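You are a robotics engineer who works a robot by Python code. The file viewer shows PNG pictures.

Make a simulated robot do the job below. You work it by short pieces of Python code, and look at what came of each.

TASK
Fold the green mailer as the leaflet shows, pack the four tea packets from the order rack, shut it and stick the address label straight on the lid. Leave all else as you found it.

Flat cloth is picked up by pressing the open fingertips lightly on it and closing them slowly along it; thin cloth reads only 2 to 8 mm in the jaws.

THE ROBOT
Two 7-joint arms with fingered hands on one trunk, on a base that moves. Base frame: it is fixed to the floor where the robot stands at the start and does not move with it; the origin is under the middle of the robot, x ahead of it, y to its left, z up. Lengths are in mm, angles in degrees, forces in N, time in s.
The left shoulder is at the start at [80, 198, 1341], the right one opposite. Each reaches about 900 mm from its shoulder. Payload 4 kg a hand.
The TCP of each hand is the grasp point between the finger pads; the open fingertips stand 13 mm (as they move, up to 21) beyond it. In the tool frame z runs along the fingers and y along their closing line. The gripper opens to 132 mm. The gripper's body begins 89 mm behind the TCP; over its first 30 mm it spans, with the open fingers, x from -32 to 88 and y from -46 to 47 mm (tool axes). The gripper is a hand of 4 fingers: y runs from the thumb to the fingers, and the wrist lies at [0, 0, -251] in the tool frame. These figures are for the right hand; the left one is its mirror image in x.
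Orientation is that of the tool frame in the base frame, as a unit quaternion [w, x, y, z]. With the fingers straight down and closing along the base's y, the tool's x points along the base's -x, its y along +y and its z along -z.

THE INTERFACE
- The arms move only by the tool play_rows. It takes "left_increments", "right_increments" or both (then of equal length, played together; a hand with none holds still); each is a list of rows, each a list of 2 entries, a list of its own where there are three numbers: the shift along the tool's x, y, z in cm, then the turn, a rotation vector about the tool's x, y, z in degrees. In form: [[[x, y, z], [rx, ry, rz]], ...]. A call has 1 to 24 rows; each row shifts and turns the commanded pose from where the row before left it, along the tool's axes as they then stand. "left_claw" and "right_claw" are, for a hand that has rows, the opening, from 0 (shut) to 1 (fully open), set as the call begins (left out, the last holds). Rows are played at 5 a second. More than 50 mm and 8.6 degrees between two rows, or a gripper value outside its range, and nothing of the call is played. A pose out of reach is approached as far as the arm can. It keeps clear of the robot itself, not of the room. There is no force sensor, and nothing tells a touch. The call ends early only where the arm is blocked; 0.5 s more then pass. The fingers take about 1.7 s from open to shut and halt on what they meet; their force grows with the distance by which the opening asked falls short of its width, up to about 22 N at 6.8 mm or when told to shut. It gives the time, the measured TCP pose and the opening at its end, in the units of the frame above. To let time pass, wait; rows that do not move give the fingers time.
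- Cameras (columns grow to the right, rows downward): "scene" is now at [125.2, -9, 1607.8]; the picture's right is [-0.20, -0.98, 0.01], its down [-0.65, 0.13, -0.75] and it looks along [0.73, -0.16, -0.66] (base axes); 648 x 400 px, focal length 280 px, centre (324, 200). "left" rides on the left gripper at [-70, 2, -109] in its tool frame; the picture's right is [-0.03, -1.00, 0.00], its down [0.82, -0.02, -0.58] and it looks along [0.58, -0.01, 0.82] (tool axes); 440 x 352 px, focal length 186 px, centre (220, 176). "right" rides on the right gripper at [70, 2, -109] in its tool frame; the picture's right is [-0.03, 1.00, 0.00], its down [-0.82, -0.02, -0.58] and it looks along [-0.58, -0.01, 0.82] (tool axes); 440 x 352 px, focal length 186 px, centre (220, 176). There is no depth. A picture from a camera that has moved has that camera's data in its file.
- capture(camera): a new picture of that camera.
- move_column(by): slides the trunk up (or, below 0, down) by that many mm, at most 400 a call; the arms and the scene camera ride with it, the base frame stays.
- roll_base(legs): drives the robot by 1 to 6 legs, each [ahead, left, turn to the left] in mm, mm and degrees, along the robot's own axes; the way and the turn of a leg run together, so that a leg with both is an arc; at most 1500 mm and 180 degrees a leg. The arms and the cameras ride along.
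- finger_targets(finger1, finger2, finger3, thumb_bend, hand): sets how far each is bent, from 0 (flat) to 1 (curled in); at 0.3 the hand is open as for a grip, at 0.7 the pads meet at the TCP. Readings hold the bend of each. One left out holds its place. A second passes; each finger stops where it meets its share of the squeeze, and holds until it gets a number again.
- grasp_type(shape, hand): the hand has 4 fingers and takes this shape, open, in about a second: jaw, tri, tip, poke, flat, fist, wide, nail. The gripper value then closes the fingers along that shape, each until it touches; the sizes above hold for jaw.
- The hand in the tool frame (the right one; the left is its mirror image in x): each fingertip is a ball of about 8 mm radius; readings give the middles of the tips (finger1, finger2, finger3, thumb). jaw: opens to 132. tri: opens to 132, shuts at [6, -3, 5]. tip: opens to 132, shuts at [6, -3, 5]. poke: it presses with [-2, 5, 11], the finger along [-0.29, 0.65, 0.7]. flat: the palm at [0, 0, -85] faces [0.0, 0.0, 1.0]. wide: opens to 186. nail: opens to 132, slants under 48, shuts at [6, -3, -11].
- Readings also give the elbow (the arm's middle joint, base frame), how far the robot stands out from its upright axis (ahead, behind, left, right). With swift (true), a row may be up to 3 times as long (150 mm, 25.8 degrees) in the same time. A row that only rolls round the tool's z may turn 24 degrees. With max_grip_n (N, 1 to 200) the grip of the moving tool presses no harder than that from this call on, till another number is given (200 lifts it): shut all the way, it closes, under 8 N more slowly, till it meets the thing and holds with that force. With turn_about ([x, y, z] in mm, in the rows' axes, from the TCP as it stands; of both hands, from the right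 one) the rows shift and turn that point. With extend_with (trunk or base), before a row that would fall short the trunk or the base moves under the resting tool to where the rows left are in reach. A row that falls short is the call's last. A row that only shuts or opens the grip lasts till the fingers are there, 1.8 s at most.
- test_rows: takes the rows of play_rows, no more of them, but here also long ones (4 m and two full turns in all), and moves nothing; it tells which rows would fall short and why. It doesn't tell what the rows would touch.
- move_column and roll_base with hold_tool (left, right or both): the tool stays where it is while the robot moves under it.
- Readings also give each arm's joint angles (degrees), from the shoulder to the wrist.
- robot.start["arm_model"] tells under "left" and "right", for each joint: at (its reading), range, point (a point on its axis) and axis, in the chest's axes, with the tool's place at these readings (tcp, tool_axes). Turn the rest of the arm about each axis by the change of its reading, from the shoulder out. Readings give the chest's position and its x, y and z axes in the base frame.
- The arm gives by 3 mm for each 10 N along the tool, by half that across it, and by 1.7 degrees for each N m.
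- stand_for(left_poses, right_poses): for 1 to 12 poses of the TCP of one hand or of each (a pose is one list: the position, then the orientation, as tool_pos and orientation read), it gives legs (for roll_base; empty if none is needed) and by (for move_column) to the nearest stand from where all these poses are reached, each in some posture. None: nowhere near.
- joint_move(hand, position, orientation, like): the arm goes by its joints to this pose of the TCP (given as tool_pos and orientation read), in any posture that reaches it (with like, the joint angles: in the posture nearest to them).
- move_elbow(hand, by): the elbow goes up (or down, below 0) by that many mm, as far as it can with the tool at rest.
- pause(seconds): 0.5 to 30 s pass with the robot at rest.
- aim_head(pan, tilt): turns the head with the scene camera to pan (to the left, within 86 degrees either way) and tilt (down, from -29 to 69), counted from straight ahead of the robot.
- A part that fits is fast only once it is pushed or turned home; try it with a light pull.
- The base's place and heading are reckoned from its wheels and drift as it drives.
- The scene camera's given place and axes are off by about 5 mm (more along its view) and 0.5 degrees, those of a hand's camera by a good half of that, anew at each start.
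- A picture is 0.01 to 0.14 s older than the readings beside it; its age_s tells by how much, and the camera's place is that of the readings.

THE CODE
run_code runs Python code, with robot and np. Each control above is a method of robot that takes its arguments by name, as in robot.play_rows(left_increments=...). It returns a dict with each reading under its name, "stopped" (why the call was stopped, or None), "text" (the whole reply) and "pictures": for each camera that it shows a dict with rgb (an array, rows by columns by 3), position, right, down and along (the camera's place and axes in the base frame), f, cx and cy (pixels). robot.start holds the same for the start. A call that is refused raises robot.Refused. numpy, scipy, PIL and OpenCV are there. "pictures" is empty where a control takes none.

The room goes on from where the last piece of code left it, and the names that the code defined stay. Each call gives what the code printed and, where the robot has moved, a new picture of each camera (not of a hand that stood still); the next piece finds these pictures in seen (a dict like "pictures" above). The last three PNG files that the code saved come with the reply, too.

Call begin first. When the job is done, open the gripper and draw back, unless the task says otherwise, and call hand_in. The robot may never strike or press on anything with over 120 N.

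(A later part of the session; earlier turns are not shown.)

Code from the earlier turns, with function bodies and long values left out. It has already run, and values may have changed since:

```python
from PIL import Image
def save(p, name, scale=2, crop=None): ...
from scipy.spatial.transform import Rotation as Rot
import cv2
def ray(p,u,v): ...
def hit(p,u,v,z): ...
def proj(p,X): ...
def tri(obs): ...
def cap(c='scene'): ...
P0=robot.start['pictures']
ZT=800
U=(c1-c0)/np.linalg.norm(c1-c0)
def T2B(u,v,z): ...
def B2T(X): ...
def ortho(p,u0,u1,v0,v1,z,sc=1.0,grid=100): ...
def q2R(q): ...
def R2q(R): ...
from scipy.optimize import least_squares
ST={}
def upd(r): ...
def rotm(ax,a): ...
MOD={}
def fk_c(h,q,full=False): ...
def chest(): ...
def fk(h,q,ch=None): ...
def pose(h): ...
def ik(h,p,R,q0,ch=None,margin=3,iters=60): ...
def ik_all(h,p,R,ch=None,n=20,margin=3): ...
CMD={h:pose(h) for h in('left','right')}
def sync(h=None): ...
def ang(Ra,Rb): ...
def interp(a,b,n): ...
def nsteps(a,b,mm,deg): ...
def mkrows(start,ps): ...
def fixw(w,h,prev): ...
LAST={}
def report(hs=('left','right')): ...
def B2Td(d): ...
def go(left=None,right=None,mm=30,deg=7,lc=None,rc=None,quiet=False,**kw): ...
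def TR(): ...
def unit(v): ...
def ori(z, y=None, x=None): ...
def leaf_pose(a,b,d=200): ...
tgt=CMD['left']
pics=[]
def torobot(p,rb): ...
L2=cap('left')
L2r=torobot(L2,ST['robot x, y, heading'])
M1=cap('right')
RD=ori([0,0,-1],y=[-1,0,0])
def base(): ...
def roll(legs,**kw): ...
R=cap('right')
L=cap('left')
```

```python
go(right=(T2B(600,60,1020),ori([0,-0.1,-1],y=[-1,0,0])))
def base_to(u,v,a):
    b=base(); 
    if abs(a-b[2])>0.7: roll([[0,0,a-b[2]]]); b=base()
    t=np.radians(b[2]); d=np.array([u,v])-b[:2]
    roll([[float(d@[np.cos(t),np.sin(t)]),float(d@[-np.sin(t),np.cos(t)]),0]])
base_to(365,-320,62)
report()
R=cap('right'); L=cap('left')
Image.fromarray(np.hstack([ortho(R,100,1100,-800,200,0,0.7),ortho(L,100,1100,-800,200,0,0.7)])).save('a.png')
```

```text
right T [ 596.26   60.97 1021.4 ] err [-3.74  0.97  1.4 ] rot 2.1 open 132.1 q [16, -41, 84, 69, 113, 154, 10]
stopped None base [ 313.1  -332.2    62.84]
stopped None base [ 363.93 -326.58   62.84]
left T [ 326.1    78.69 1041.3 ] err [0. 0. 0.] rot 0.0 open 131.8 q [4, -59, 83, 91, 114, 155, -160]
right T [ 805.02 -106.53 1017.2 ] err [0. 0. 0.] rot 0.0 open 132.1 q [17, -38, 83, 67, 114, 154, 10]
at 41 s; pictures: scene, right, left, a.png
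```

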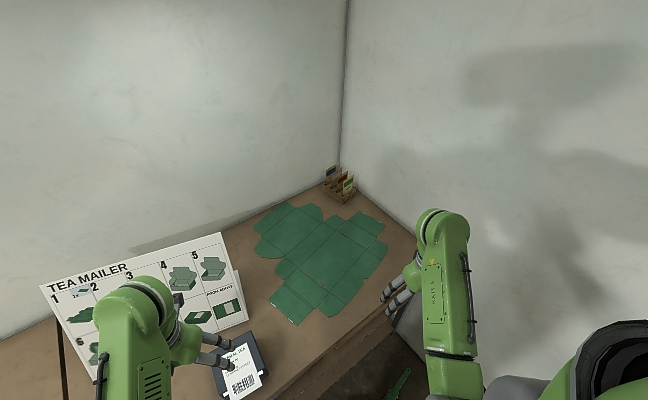

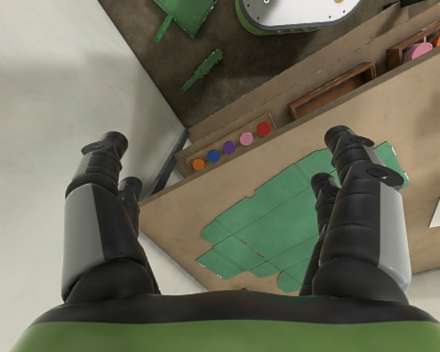

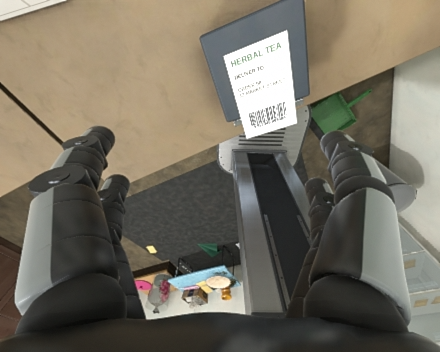

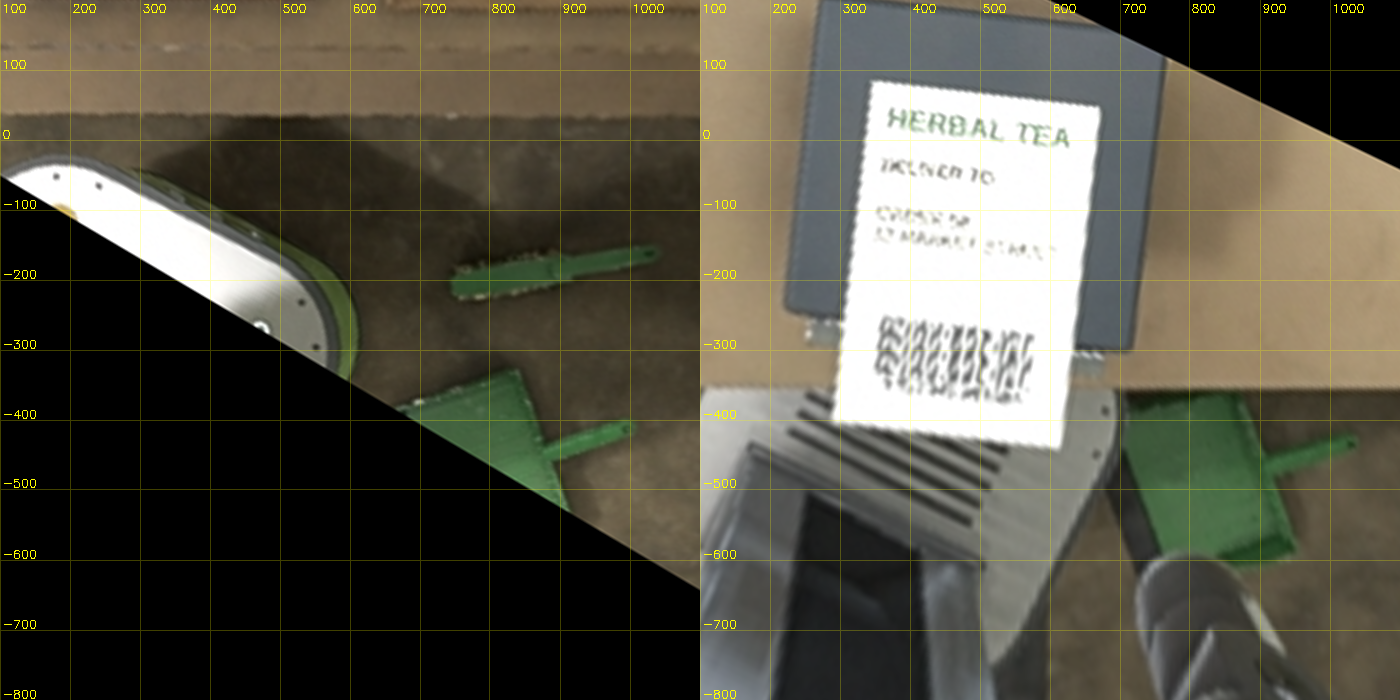

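```python
base_to(392,-305,62.8)
upd(robot.aim_head(pan=-8,tilt=50))
def shape(h,s): 
    r=upd(robot.grasp_type(shape=s,hand=h)); return r
def claw(h,c,n=1,**kw):
    r=upd(robot.play_rows(**{h+'_increments':[[[0,0,0],[0,0,0]]]*n,h+'_claw':c},**kw)); return r
out=[]
for sname,c in [('nail',1),('nail',0.3),('nail',0),('poke',None),('tip',0.2),('flat',None)]:
    if ST['right_shape']!=sname: shape('right',sname)
    if c is not None: claw('right',c)
    print(sname,c,ST['right_opening'],ST['right_bend'],ST['right_fingertips'])
    out.append(cap('right')['rgb'])
Image.fromarray(np.vstack([np.hstack(out[:3]),np.hstack(out[3:])])).save('a.png')
shape('right','jaw')
```

```text
stopped None base [ 396.23 -299.97   62.84]
nail 1 132.1 [0.3, 0.3, 0.3, 0.3] [[18.0, 73.8, 5.3], [-17.8, 74.5, 4.7], [-18.6, -73.7, 4.9], [18.4, -73.7, 5.2]]
nail 0.3 38.7 [0.63, 0.63, 0.63, 0.46] [[18.1, 27.7, -11.2], [-17.6, 27.1, -10.8], [-18.1, -27.5, -10.6], [18.3, -28.9, -10.1]]
nail 0 0.0 [0.76, 0.75, 0.75, 0.85] [[17.9, 5.5, -11.5], [-18.0, 5.9, -11.0], [-17.8, -6.1, -11.2], [18.4, -6.6, -11.1]]
poke None 0.0 [0.81, 0.81, 0.81, 0.3] [[18.2, 8.8, -31.7], [-17.9, 8.1, -30.7], [-17.4, -9.8, -31.4], [1.1, 1.6, 6.1]]
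tip 0.2 25.4 [0.64, 0.64, 0.64, 0.62] [[17.6, 18.8, 5.3], [-17.6, 19.0, 5.3], [-18.7, -18.8, 5.2], [18.2, -20.9, 4.4]]
flat None 0.1 [0.53, 0.64, 0.64, 0.74] [[18.5, 29.4, 16.3], [-18.1, 9.9, 13.9], [-17.2, -9.4, 14.0], [19.9, 19.8, 3.3]]
at 57 s; pictures: scene, right, left, a.png
```

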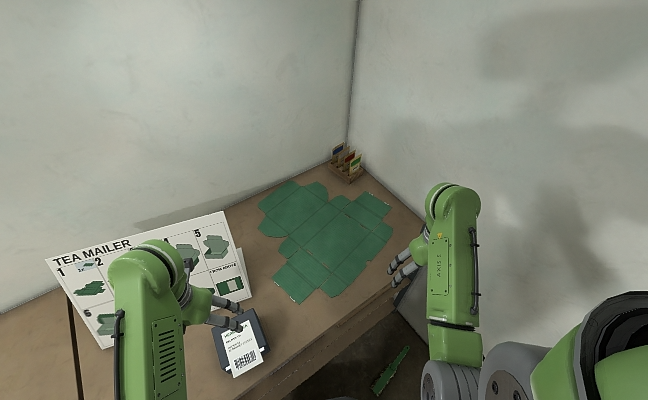

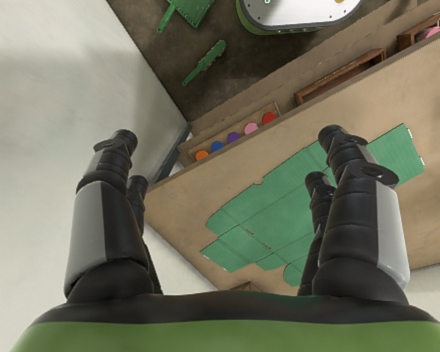

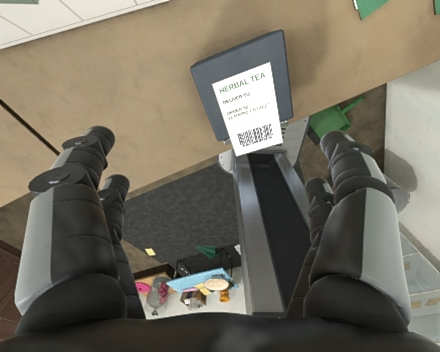

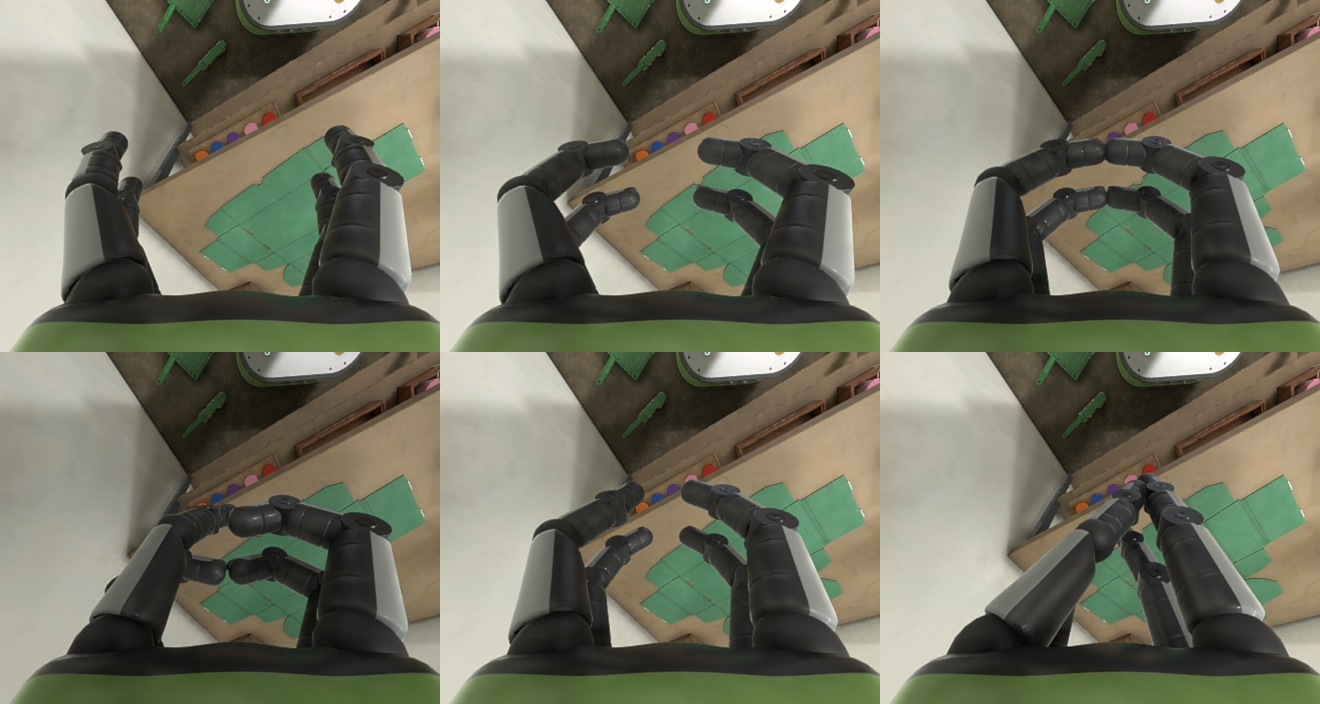

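```python
def hand(h,az,tilt,roll=0):
    # az: table-frame azimuth of lean; tilt from straight down; roll 0 = camera on the far/top side
    a=np.radians(az);t=np.radians(tilt)
    f=np.array([np.cos(a),np.sin(a),0]); z=f*np.sin(t)+np.array([0,0,-np.cos(t)]); up=f*np.cos(t)+np.array([0,0,np.sin(t)])
    R=ori(z,x=up if h=='right' else -up)
    return R@rotm([0,0,1],np.radians(roll))
def chest_at(z): cp,cR=chest(); cp=cp.copy(); cp[2]=z; return cp,cR
def summ(h,p,R,ch,n=16):
    s=ik_all(h,p,R,ch,n=n); o={}
    for q in s:
        k=(q[5]>0,q[4]>0 if abs(q[5])<60 else 0)
        if k not in o or abs(q[2]-30)<abs(o[k][2]-30): o[k]=q
    return [np.round(q).astype(int).tolist() for q in o.values()]
ch=chest_at(1280)
for h,azs in (('right',(60,100,140,180)),('left',(-30,0,30,70,100))):
    for az in azs:
        for tilt in (0,35,70):
            print(h,az,tilt,summ(h,T2B(780,170,850),hand(h,az,tilt),ch))
```

```text
right 60 0 [[-8, 17, 44, 41, 134, 129, -126], [-8, 28, 16, 66, 55, -141, 155]]
right 60 35 [[-12, -12, 42, 80, 18, -90, 131], [-12, -6, 30, 89, 144, 94, -105]]
right 60 70 [[-16, -17, 17, 95, 134, 35, -59], [-16, -35, 53, 68, -40, -28, 149]]
right 100 0 [[-8, 32, 7, 72, 56, -143, 117], [-8, 17, 46, 39, 135, 128, -165]]
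right 100 35 [[3, -1, 28, 85, 53, -101, 84]]
right 100 70 [[13, -32, 68, 44, -123, 57, 169], [13, -35, 86, 21, 94, -55, 8], [13, 9, -21, 108, 79, -65, 40]]
right 140 0 [[-8, 23, 28, 56, 51, -137, 72], [-8, 30, 10, 70, 124, 143, 144]]
right 140 35 [[8, 8, 45, 45, 74, -117, 48]]
right 140 70 [[19, 18, 28, 33, 106, -113, 25], [19, 17, 32, 29, -147, 112, 130]]
right 180 0 [[-8, 21, 33, 52, 130, 134, 110], [-8, 15, 55, 29, 42, -122, 23]]
right 180 35 [[6, 45, 28, 5, 71, -122, 9], [6, 44, 19, 24, 161, 133, 101]]
right 180 70 []
left -30 0 [[-32, 57, 19, 6, 30, -98, 60]]
left -30 35 [[-19, 30, 27, 36, 65, -100, 47]]
left -30 70 [[-10, 40, 19, 6, 101, -90, 5], [-10, 40, 18, 8, -133, 91, 133]]
left 0 0 [[-32, 57, 19, 6, 30, -98, 89], [-32, 57, 19, 6, 150, 98, -150]]
left 0 35 [[-24, 5, 63, 23, 45, -76, 68]]
left 0 70 [[-16, 1, 30, 56, 81, -57, 30], [-16, -8, 62, 22, -119, 53, 166]]
left 30 0 [[-32, 57, 19, 6, 150, 98, -120], [-32, 57, 19, 6, 30, -98, 120]]
left 30 35 [[-32, 23, 2, 86, 27, -89, 116], [-32, 32, -17, 95, 154, 90, -117]]
left 30 70 [[-32, -23, 81, 15, -161, 2, -110], [-32, -10, 32, 68, 8, -23, 94]]
left 70 0 [[-32, 57, 19, 5, 30, -97, 159]]
left 70 35 [[-43, 15, 39, 45, 0, -90, 168], [-43, 21, 22, 60, 125, 95, -69]]
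left 70 70 [[-52, 3, 52, 22, 87, 66, -14], [-52, 4, 61, 5, -61, -65, -152]]
left 100 0 [[-32, 55, 16, 14, 148, 103, -52], [-32, 60, -5, 37, 37, -112, -164]]
left 100 35 [[-46, 39, 31, 14, 115, 97, -32], [-46, 39, 25, 23, -4, -101, -153]]
left 100 70 []
at 57 s; pictures: none, as the robot has not moved
```

```python
def best_ik(h,p,R,br=-1,ch=None,n=30):
    s=[q for q in ik_all(h,p,R,ch,n=n,margin=5) if br==0 or np.sign(q[5])==br]
    if not s: return None
    m=MOD[h]['rng']; 
    return min(s,key=lambda q:np.sum(((q-m.mean(1))/(m[:,1]-m[:,0]))**4))
def jm(h,p,R,br=-1):
    q=best_ik(h,p,R,br); print('like',q)
    r=upd(robot.joint_move(hand=h,position=[float(x) for x in p],orientation=R2q(R),like=[float(x) for x in q]))
    CMD[h]=(np.array(p,float),R); print(r['stopped']); report([h]); sync(h)
sync()
go(right=T2B(800,60,1030))
jm('right',T2B(820,120,1020),hand('right',90,35))
go(left=T2B(480,40,1060))
jm('left',T2B(560,80,1040),hand('left',30,40))
r=upd(robot.move_column(by=-130,hold_tool='both')); print(r['stopped']); report(); sync()
```

```text
right T [ 798.02   59.32 1026.9 ] err [-1.98 -0.68 -3.1 ] rot 0.2 open 131.6 q [0, -10, 70, 50, 117, 151, 29]
like [   8.9   -15.17   44.9    84.31   51.75 -102.38   89.1 ]
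None
right T [ 820.12  119.49 1019.6 ] err [ 0.12 -0.51 -0.4 ] rot 0.2 open 131.6 q [10, -27, 67, 71, 51, -99, 86]
left T [ 479.86   41.72 1059.7 ] err [-0.14  1.72 -0.3 ] rot 0.0 open 131.8 q [-26, -54, 92, 80, 105, 164, -139]
like [-22.87 -44.    47.11 114.9   34.61 -93.87 109.29]
None
left T [ 560.37   79.97 1039.1 ] err [ 0.37 -0.03 -0.9 ] rot 0.2 open 131.8 q [-25, -68, 78, 96, 28, -78, 104]
None
left T [ 560.96   79.17 1041.1 ] err [ 0.6 -0.8  2. ] rot 0.0 open 131.8 q [-25, -64, 80, 105, 34, -97, 113]
right T [ 819.68  119.92 1021.  ] err [-0.44  0.42  1.4 ] rot 0.0 open 131.6 q [10, -27, 77, 70, 56, -110, 94]
at 76 s; pictures: scene, right, left
```

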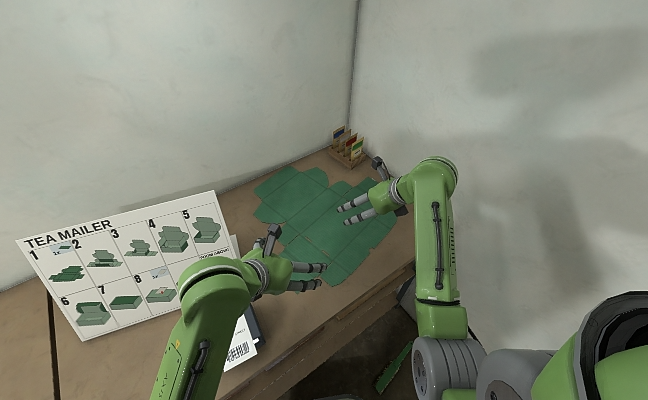

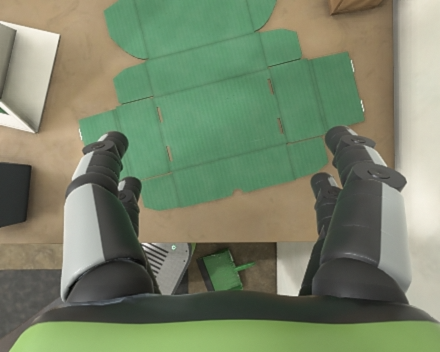

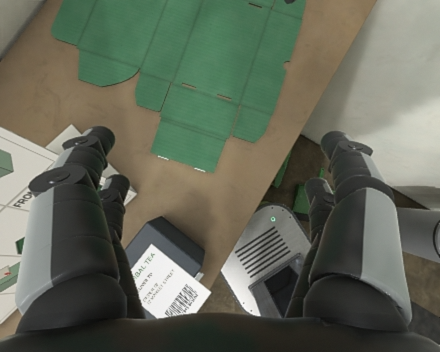

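```python
def capx(c):
    p=cap(c); p['cam']=c
    if c!='scene': p['tool']=pose(c)
    return p
CAL=[capx('scene'),capx('right'),capx('left')]
for pos,az,t in [((800,260,1000),90,35),((880,150,920),90,35),((760,120,900),100,35),((800,200,960),140,35),((800,120,960),70,55)]:
    go(right=(T2B(*pos),hand('right',az,t))); CAL.append(capx('right'))
go(right=(T2B(920,20,1000),hand('right',100,35)))
for pos,az,t in [((700,170,980),30,35),((650,120,900),30,35),((700,150,950),55,45),((680,130,950),10,50)]:
    go(left=(T2B(*pos),hand('left',az,t))); CAL.append(capx('left'))
go(left=(T2B(570,60,1000),hand('left',30,40)))
CAL.append(capx('scene'))
Image.fromarray(np.vstack([np.hstack([c['rgb'] for c in CAL[3:7]]),np.hstack([c['rgb'] for c in CAL[8:12]])])).save('a.png')
```

```text
right T [ 798.18  259.22 1000.7 ] err [-1.82 -0.78  0.7 ] rot 0.2 open 131.6 q [-3, 2, 62, 48, 43, -96, 96]
right T [880.19 152.86 921.7 ] err [0.19 2.86 1.7 ] rot 0.1 open 131.6 q [14, -12, 60, 56, 50, -92, 77]
right T [762.01 117.43 902.5 ] err [ 2.01 -2.57  2.5 ] rot 0.5 open 131.6 q [5, -31, 65, 71, 51, -92, 76]
right T [801.12 200.28 961.1 ] err [1.12 0.28 1.1 ] rot 0.2 open 131.6 q [9, 15, 54, 33, 76, -120, 50]
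right T [800.05 118.62 960.5 ] err [ 0.05 -1.38  0.5 ] rot 0.4 open 131.6 q [1, -46, 64, 86, 24, -57, 96]
STOPPED stopped in row 2 (right hand): the arm was blocked (arm near the robot's body); the commanded pose is now the measured one
right T [805.11 115.53 962.9 ] err [-114.89   95.53  -37.1 ] rot 34.7 open 131.6 q [3, -45, 62, 89, 28, -62, 94]
left T [697.26 166.56 980.4 ] err [-2.74 -3.44  0.4 ] rot 1.8 open 131.9 q [-27, -21, 76, 60, 32, -95, 112]
left T [661.04 128.66 927.2 ] err [11.04  8.66 27.2 ] rot 7.1 open 131.8 q [-28, -37, 72, 71, 28, -82, 114]
left T [701.58 147.57 951.  ] err [ 1.58 -2.43  1.  ] rot 1.8 open 131.5 q [-41, -27, 70, 65, 0, -81, 146]
left T [678.24 127.52 949.4 ] err [-1.76 -2.48 -0.6 ] rot 0.4 open 131.9 q [-19, -35, 68, 74, 49, -75, 75]
left T [567.8   59.81 997.5 ] err [-2.2  -0.19 -2.5 ] rot 0.2 open 131.8 q [-31, -62, 73, 106, 28, -93, 116]
at 94 s; pictures: scene, right, left, a.png
```

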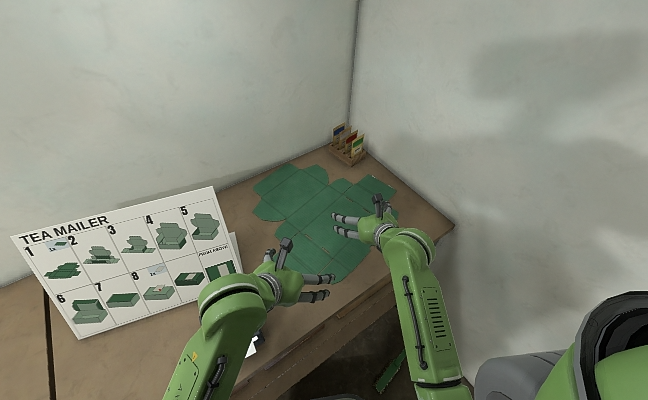

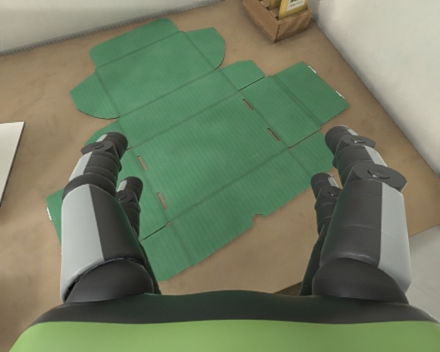

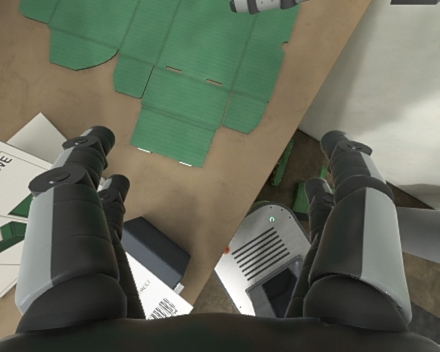

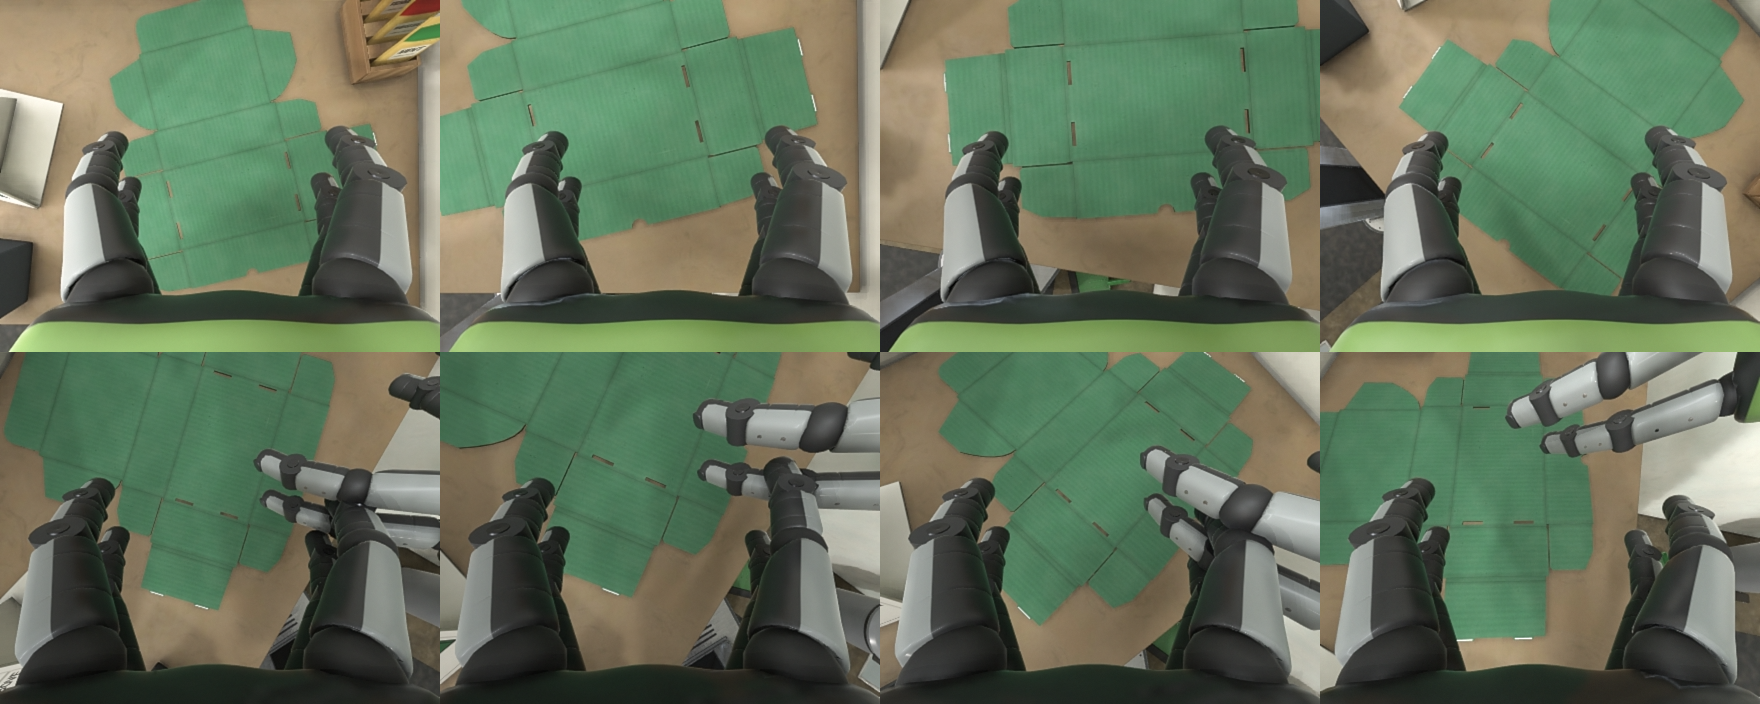

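```python
_go=go
class Halt(Exception): pass
def go(left=None,right=None,tol=6,**kw):
    ok=_go(left,right,**kw)
    if not ok: raise Halt('stopped')
    for h,w in(('left',left),('right',right)):
        if w is not None and tol is not None and np.linalg.norm(pose(h)[0]-CMD[h][0])>tol:
            if kw.get('quiet'): report([h])
            print([l for l in LAST['r']['text'].split('\n') if 'short' in l])
            raise Halt('off by more than tol: '+h)
def gmask(rgb):
    f=cv2.GaussianBlur(rgb.astype(np.float32),(0,0),0.6)
    return (f[...,1]-f[...,0])/(f.sum(-1)+30)
ims_=[ortho(CAL[i],480,1130,0,600,808,0.65,grid=100) for i in (0,1,2,3,4,5,6,7)]
Image.fromarray(np.vstack([np.hstack(ims_[:4]),np.hstack(ims_[4:])])).save('a.png')
```

```text
at 94 s; pictures: a.png
```

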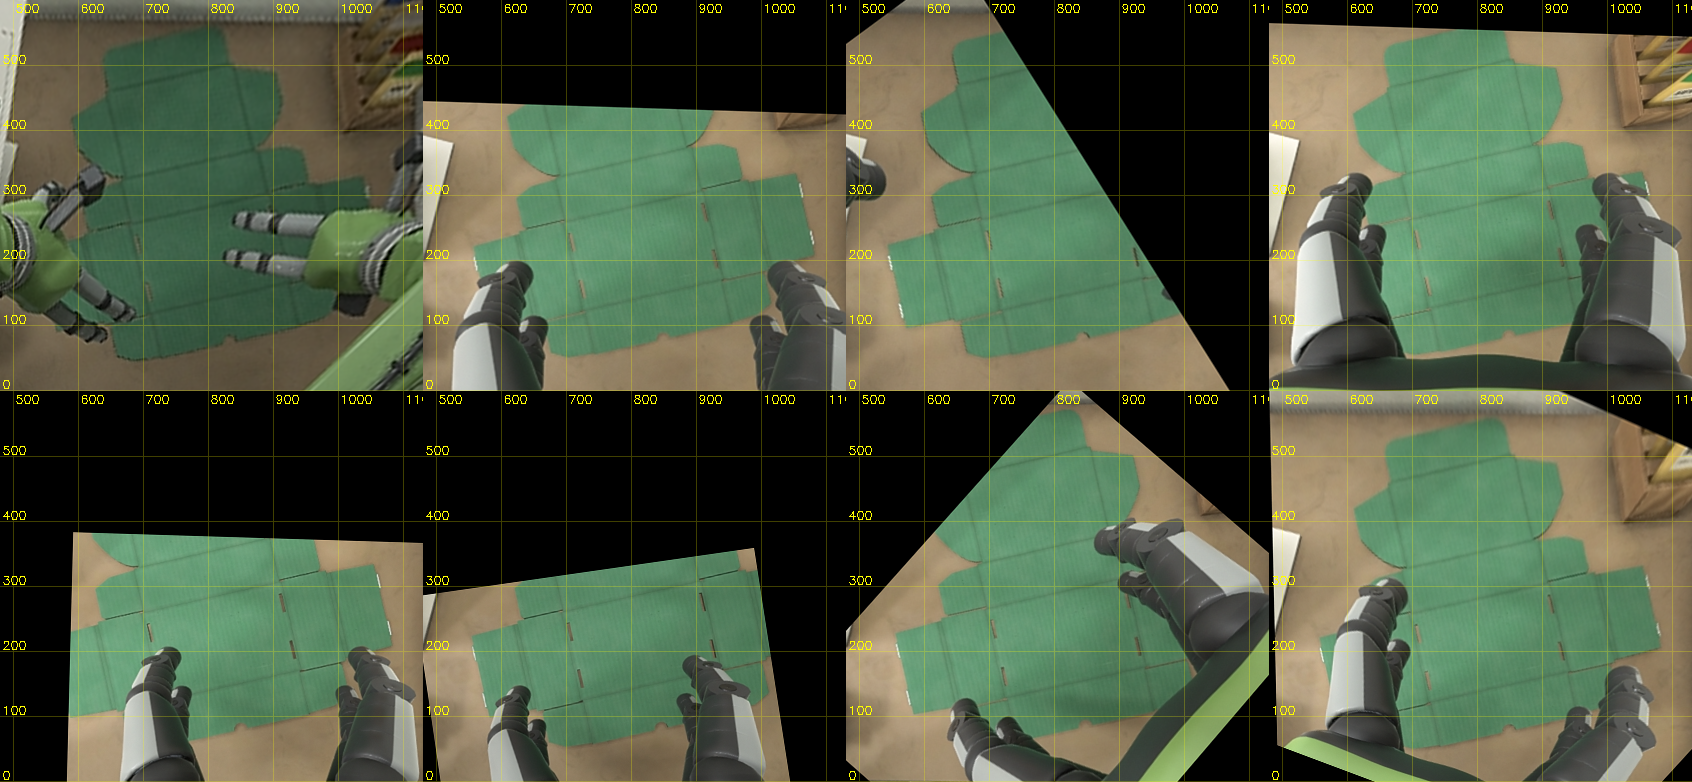

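```python
FE=[(707,230),(724,158),(914,276),(929,202),(558,222),(585,101),(556,192),(574,120),(1060,330),(1084,206),(682,329),(885,372),(628,300),(640,255),(670,58),(852,86),(966,368),(610,425),(640,535),(826,566),(928,492),(660,470),(850,500),(668,108),(975,322)]
def patch(p,u,v,half,z=808,sc=2):
    im=ortho(p,u-half,u+half,v-half,v+half,z,sc,grid=0); 
    f=im.astype(np.float32); g=(f[...,1]-f[...,0])/(f.sum(-1)+30)
    valid=((f[...,0]-f[...,2]>12)|(g>0.06)|(f.min(-1)>190))
    return g.astype(np.float32),valid.mean(),im
OBS=[]
for j,(u,v) in enumerate(FE):
    cands=[]
    for i,p in enumerate(CAL):
        g,val,_=patch(p,u,v,22)
        cands.append((val>0.93,-np.linalg.norm(p['position']-T2B(u,v,808)),i))
    good=[c for c in cands if c[0] and CAL[c[2]]['cam']=='right']
    if not good: continue
    ref=max(good)[2]; t,_,_=patch(CAL[ref],u,v,20)
    for i,p in enumerate(CAL):
        g,val,_=patch(p,u,v,42)
        tt=cv2.GaussianBlur(t,(0,0),3 if p['cam']=='scene' else 1)
        m=cv2.matchTemplate(cv2.GaussianBlur(g,(0,0),1),tt,cv2.TM_CCOEFF_NORMED); _,mx,_,loc=cv2.minMaxLoc(m)
        uu=u+(loc[0]-44)/2; vv=v-(loc[1]-44)/2
        if mx>0.8 and patch(p,uu,vv,20)[1]>0.9:
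            OBS.append((j,i,proj(p,T2B(uu,vv,808))))
print(len(OBS),[sum(o[1]==i for o in OBS) for i in range(len(CAL))])
def corr(p,c):
    Rc=np.stack([p['right'],p['down'],p['along']],1); u_,_,vt=np.linalg.svd(Rc); Rc=u_@vt
    q=dict(p); q['position']=p['position']+Rc@c[:3]; Rn=Rc@Rot.from_rotvec(np.radians(c[3:6])).as_matrix()
    q['right'],q['down'],q['along']=Rn.T; q['f']=p['f']*(1+c[6]/100); return q
cams=['scene','right','left']
def res(x):
    C={c:x[1+7*k:8+7*k] for k,c in enumerate(cams)}; F=x[22:].reshape(-1,2)
    PP=[corr(p,C[p['cam']]) for p in CAL]
    r=[proj(PP[i],T2B(*F[j],x[0]))-px for j,i,px in OBS]
    pri=[C['scene']/np.array([5,5,8,.5,.5,.5,.2]),C['right']/np.array([3,3,4,.3,.3,.3,.2]),C['left']/np.array([3,3,4,.3,.3,.3,.2])]
    return np.r_[np.concatenate(r),np.concatenate(pri)*1.0,(F-np.array(FE)).ravel()*1e-3]
x0=np.r_[808,np.zeros(21),np.array(FE,float).ravel()]
sol=least_squares(res,x0,loss='soft_l1'); x=sol.x
print('z',x[0]); print(x[1:22].reshape(3,7)); rr=res(x)[:2*len(OBS)].reshape(-1,2)
for i in range(len(CAL)):
    k=[n for n,o in enumerate(OBS) if o[1]==i]
    if k: print(i,CAL[i]['cam'],len(k),np.median(rr[k],0),np.median(np.abs(rr[k])))
```

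```text
175 [15, 16, 14, 14, 11, 10, 13, 19, 14, 6, 15, 12, 16]
z 805.2021716026444
[[ 1.28 -2.31 -6.42  0.41  0.22  0.36 -0.03]
 [-2.45  2.27 -2.46  0.41 -0.45  0.27 -0.12]
 [ 0.78 -2.91 -0.69 -0.29 -0.23  0.49 -0.02]]
0 scene 15 [ 0.02 -0.14] 0.10811038700836662
1 right 16 [ 0.06 -0.35] 0.33363417925406225
2 left 14 [-0.18  0.15] 0.21073161789799144
3 right 14 [0.34 0.  ] 0.34675019516436123
4 right 11 [-0.5 -0.1] 0.40749078172400743
5 right 10 [0.66 0.32] 0.5723681751058365
6 right 13 [-0.41 -0.39] 0.39779626292124703
7 right 19 [-0.37  0.28] 0.3064616054637952
8 left 14 [-0.49  0.28] 0.48551801456187604
9 left 6 [ 0.57 -0.78] 0.6101242481373816
10 left 15 [ 0.46 -0.02] 0.3449220561638313
11 left 12 [-0.29 -0.17] 0.26603163401259167
12 scene 16 [-0.02  0.01] 0.06994599880448504
at 94 s; pictures: none, as the robot has not moved
```

```python
CC={c:x[1+7*k:8+7*k].copy() for k,c in enumerate(cams)}
def C(c):
    p=corr(capx(c),CC[c]); return p
CALc=[corr(p,CC[p['cam']]) for p in CAL]
F=x[22:].reshape(-1,2); print(F[:4])
ctr=F[:4].mean(0); dx=(F[2]+F[3]-F[0]-F[1]); print(ctr,np.degrees(np.arctan2(dx[1],dx[0])),np.linalg.norm(dx)/2)
BX=dict(u=ctr[0],v=ctr[1],a=np.degrees(np.arctan2(dx[1],dx[0])))
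ZB=805.0
def RB(): return TR()@rotm([0,0,1],np.radians(BX['a']))
def X2B(x,y=None,z=None):
    P=np.array(x,float) if y is None else np.array([x,y,z],float)
    return T2B(BX['u'],BX['v'],ZB)+P@RB().T
def B2X(P): return (np.array(P)-T2B(BX['u'],BX['v'],ZB))@RB()
def orthoX(p,x0,x1,y0,y1,z=0,sc=2,grid=20,lab=1):
    xs=x0+(np.arange(int((x1-x0)*sc))+.5)/sc; ys=y1-(np.arange(int((y1-y0)*sc))+.5)/sc
    XX,YY=np.meshgrid(xs,ys); X=X2B(np.stack([XX,YY,np.full_like(XX,z)],-1))
    q=proj(p,X).astype(np.float32); q[((X-p['position'])@p['along'])<1]=-10
    im=cv2.remap(p['rgb'],q[...,0]-0.5,q[...,1]-0.5,cv2.INTER_CUBIC)
    if grid:
        ov=im.copy()
        for g in range(int(np.ceil(x0/grid))*grid,int(x1),grid):
            xx=int((g-x0)*sc); cv2.line(ov,(xx,0),(xx,im.shape[0]),(255,255,0),1)
        for g in range(int(np.ceil(y0/grid))*grid,int(y1),grid):
            yy=int((y1-g)*sc); cv2.line(ov,(0,yy),(im.shape[1],yy),(255,255,0),1)
        im=cv2.addWeighted(im,0.85,ov,0.15,0)
        for g in range(int(np.ceil(x0/grid/lab))*grid*lab,int(x1),grid*lab): cv2.putText(im,str(g),(int((g-x0)*sc)+1,11),0,0.36,(255,255,255),1)
        for g in range(int(np.ceil(y0/grid/lab))*grid*lab,int(y1),grid*lab): cv2.putText(im,str(g),(1,int((y1-g)*sc)-1),0,0.36,(255,255,255),1)
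    return im
Image.fromarray(orthoX(CALc[4],-220,280,-160,160,0,3)).save('a.png')
Image.fromarray(orthoX(CALc[3],-200,200,60,360,0,3)).save('b.png')
```

```text
[[702.43 232.23]
 [719.38 157.94]
 [910.4  278.55]
 [925.4  203.28]]
[814.4 218. ] 12.484120105530753 212.0114141113494
at 94 s; pictures: a.png, b.png
```

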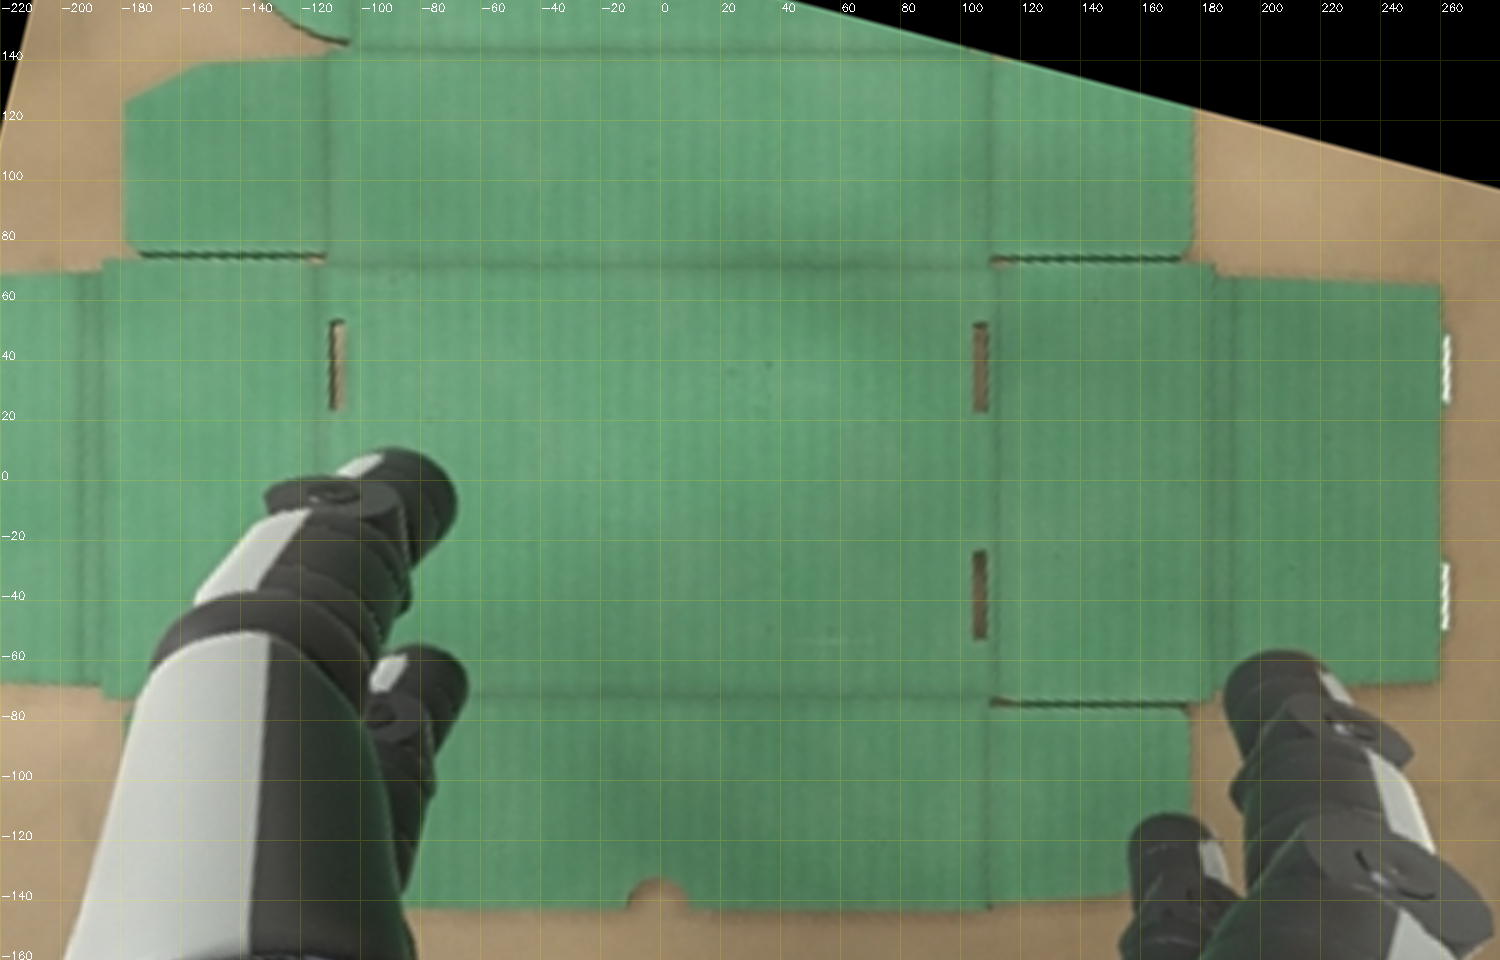

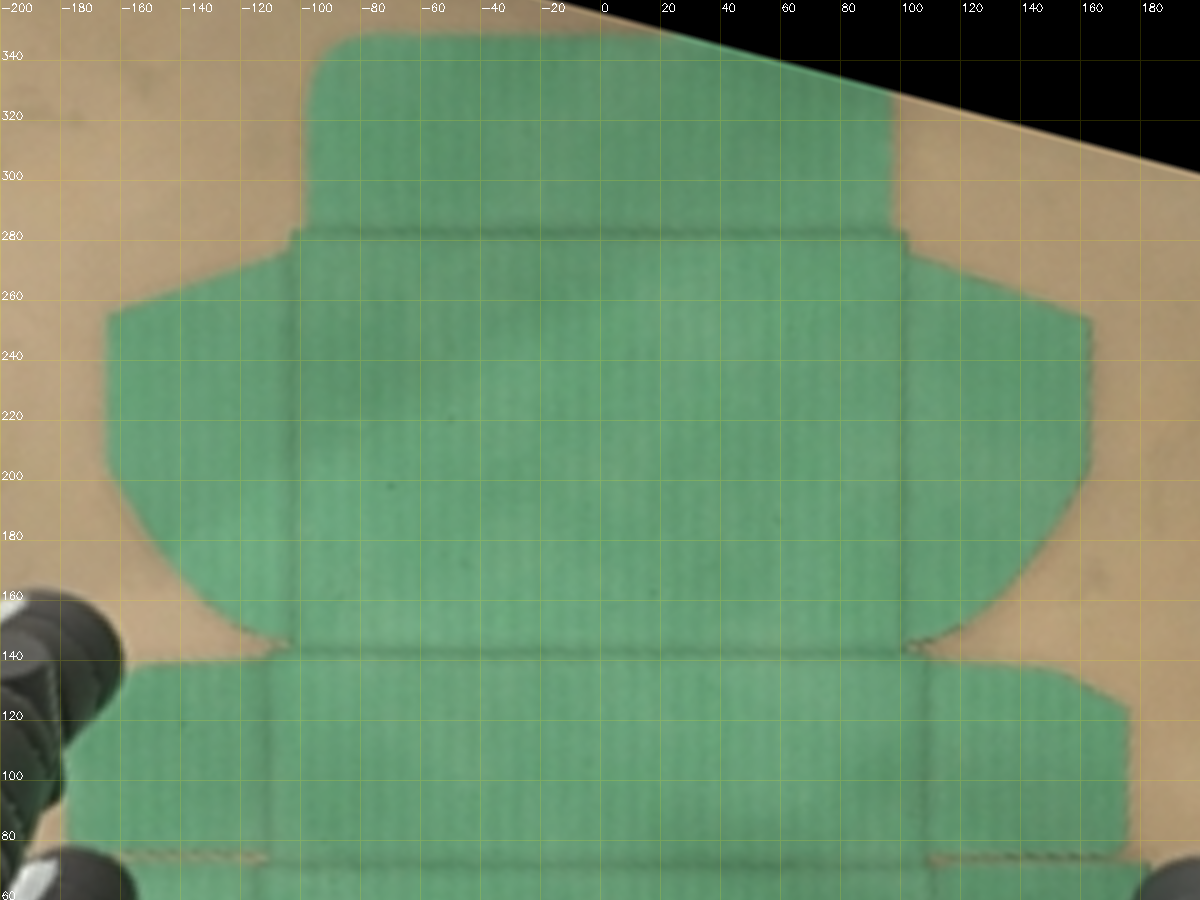

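```python
sync()
go(right=(T2B(830,170,980),hand('right',85,40)))
def toolortho(p,h,xp=18,sc=2.6):
    tp,tR=p['tool']; ys=np.arange(-110,110,1/sc); zs=np.arange(30,-95,-1/sc); YY,ZZ=np.meshgrid(ys,zs)
    X=tp+np.stack([np.full_like(YY,xp if h=='right' else -xp),YY,ZZ],-1)@tR.T
    q=proj(p,X).astype(np.float32); im=cv2.remap(p['rgb'],q[...,0]-.5,q[...,1]-.5,cv2.INTER_CUBIC)
    ov=im.copy()
    for g in range(-100,101,20):
        cv2.line(ov,(int((g+110)*sc),0),(int((g+110)*sc),999),(255,255,0),1); cv2.line(ov,(0,int((30-g)*sc)),(999,int((30-g)*sc)),(255,255,0),1)
        cv2.putText(im,str(g),(int((g+110)*sc),10),0,.35,(255,255,255)); cv2.putText(im,str(g),(0,int((30-g)*sc)),0,.35,(255,255,255))
    return cv2.addWeighted(im,.75,ov,.25,0)
out=[]
for sname,c in [('jaw',0.6),('jaw',0.25),('jaw',0),('nail',0.42),('nail',0.3),('wide',1)]:
    if ST['right_shape']!=sname: shape('right',sname)
    claw('right',c)
    print(sname,c,ST['right_opening'],ST['right_bend'],ST['right_fingertips'])
    out.append(toolortho(C('right'),'right'))
Image.fromarray(np.vstack([np.hstack(out[:3]),np.hstack(out[3:])])).save('a.png')
shape('right','jaw')
```

```text
right T [828.43 169.38 982.5 ] err [-1.57 -0.62  2.5 ] rot 0.4 open 130.6 q [6, -24, 77, 59, 46, -90, 89]
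jaw 0.6 79.1 [0.46, 0.46, 0.46, 0.47] [[18.1, 47.4, 4.9], [-19.2, 46.8, 5.3], [-17.6, -46.5, 5.0], [17.9, -47.6, 6.0]]
jaw 0.25 33.0 [0.6, 0.6, 0.6, 0.6] [[18.4, 23.9, 5.0], [-18.0, 24.9, 4.5], [-17.9, -24.1, 5.3], [19.0, -23.1, 5.3]]
jaw 0 0.0 [0.71, 0.71, 0.71, 0.7] [[18.5, 5.7, 5.1], [-18.1, 5.2, 3.9], [-17.4, -5.3, 3.4], [17.8, -5.0, 4.5]]
nail 0.42 55.1 [0.57, 0.57, 0.57, 0.4] [[18.1, 34.1, -5.9], [-17.8, 34.5, -5.7], [-17.6, -33.1, -5.7], [18.3, -35.1, -5.3]]
nail 0.3 39.8 [0.62, 0.62, 0.62, 0.46] [[18.0, 27.2, -11.1], [-18.1, 28.4, -10.8], [-18.3, -28.2, -11.3], [18.2, -28.6, -10.5]]
wide 1 185.5 [0.02, 0.02, 0.04, 0.0] [[18.3, 102.4, -12.6], [-17.7, 102.5, -13.7], [-18.0, -100.5, -10.6], [18.0, -100.9, -13.5]]
at 107 s; pictures: scene, right, a.png
```

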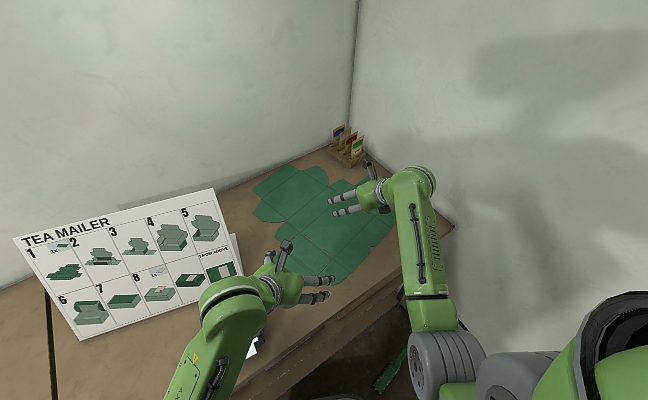

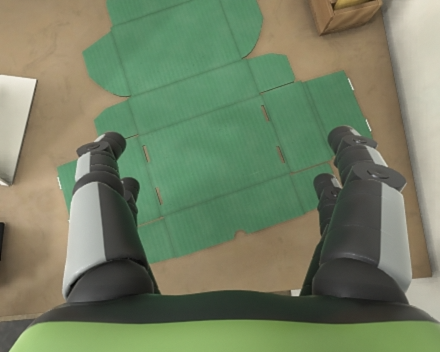

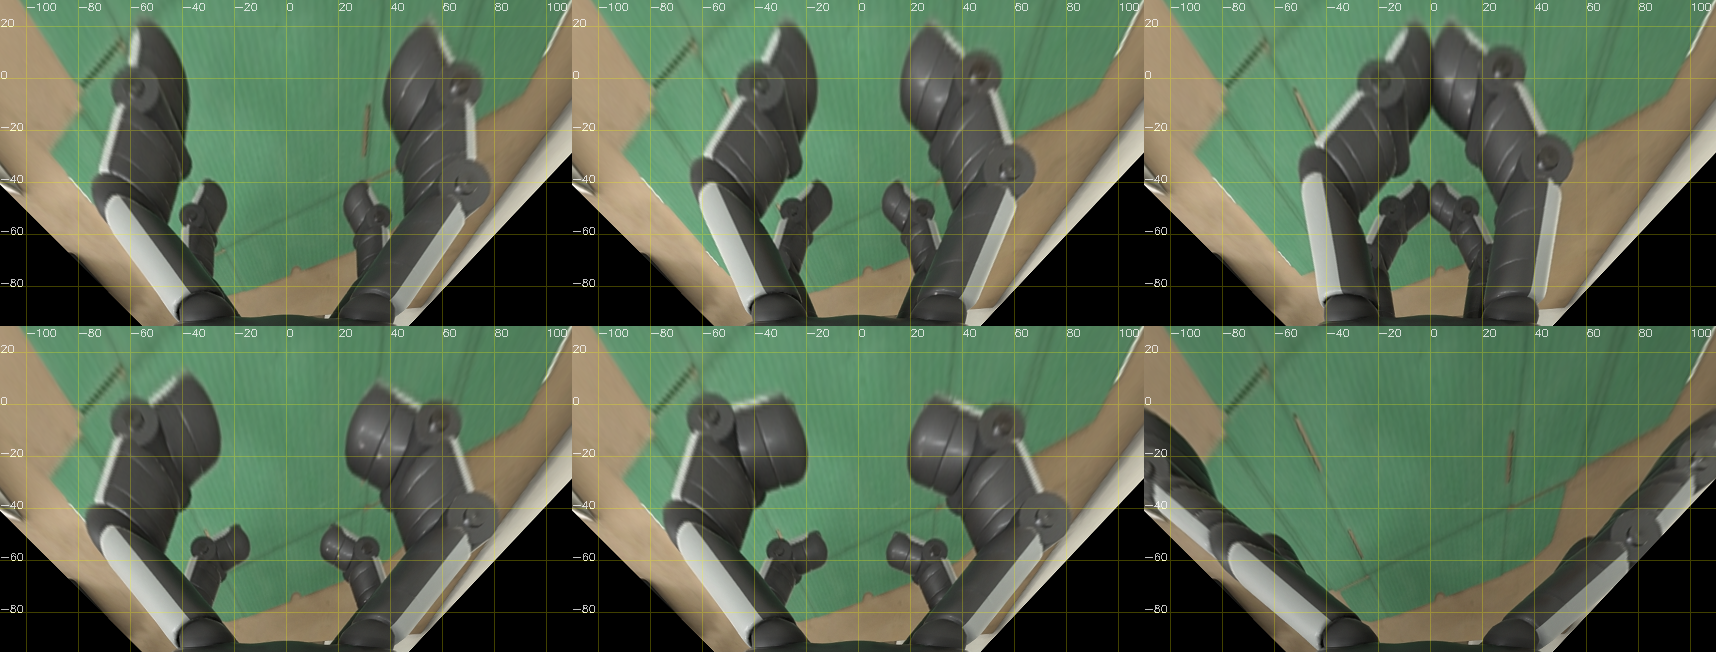

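```python
def fing(h,**k): 
    r=upd(robot.finger_targets(hand=h,**k)); print(ST[h+'_bend'],ST[h+'_fingertips']); return r
shape('right','nail'); claw('right',0.3)
fing('right',finger1=0.0,finger2=0.0)
claw('right',0.3); print(ST['right_shape'],ST['right_fingertips'])
fing('right',finger1=0.2,finger2=0.8)
fing('right',finger3=0.62,thumb_bend=0.62)
fing('right',finger1=1,finger2=0.9,finger3=0.0,thumb_bend=0.0)
shape('right','nail'); claw('right',0.3)
go(right=(T2B(830,130,930),hand('right',192.5,0)))
go(left=(T2B(660,110,900),hand('left',12.5,80)))
pl=C('left'); save(pl,'a.png',2.5)
```

```text
[0.44, 0.44, 0.62, 0.43] [[18.2, 52.3, -5.1], [-17.8, 52.0, -4.0], [-18.5, -25.8, -11.5], [17.8, -27.7, -10.2]]
nail [[17.6, 29.0, -11.4], [-17.8, 29.2, -10.4], [-18.5, -25.8, -11.5], [17.7, -31.1, -9.8]]
[0.51, 0.72, 0.62, 0.46] [[18.7, 40.8, -0.7], [-18.2, 9.9, -3.2], [-18.5, -25.8, -11.5], [17.7, -28.0, -10.2]]
[0.4, 0.79, 0.66, 0.61] [[18.5, 57.7, 3.1], [-17.6, -5.7, -5.9], [-18.1, -18.0, 1.2], [19.1, -10.7, -3.9]]
[0.68, 0.89, 0.36, 0.39] [[18.0, 12.8, 1.2], [-17.6, -17.5, -24.4], [-18.0, -64.8, 4.0], [19.1, -73.1, 1.1]]
right T [827.94 129.58 929.7 ] err [-2.06 -0.42 -0.3 ] rot 0.3 open 38.7 q [0, 7, 61, 38, 50, -134, 10]
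left T [660.28 110.12 900.5 ] err [0.28 0.12 0.5 ] rot 0.1 open 131.8 q [-14, -33, 34, 83, 91, -42, 15]
at 126 s; pictures: scene, right, left, a.png
```

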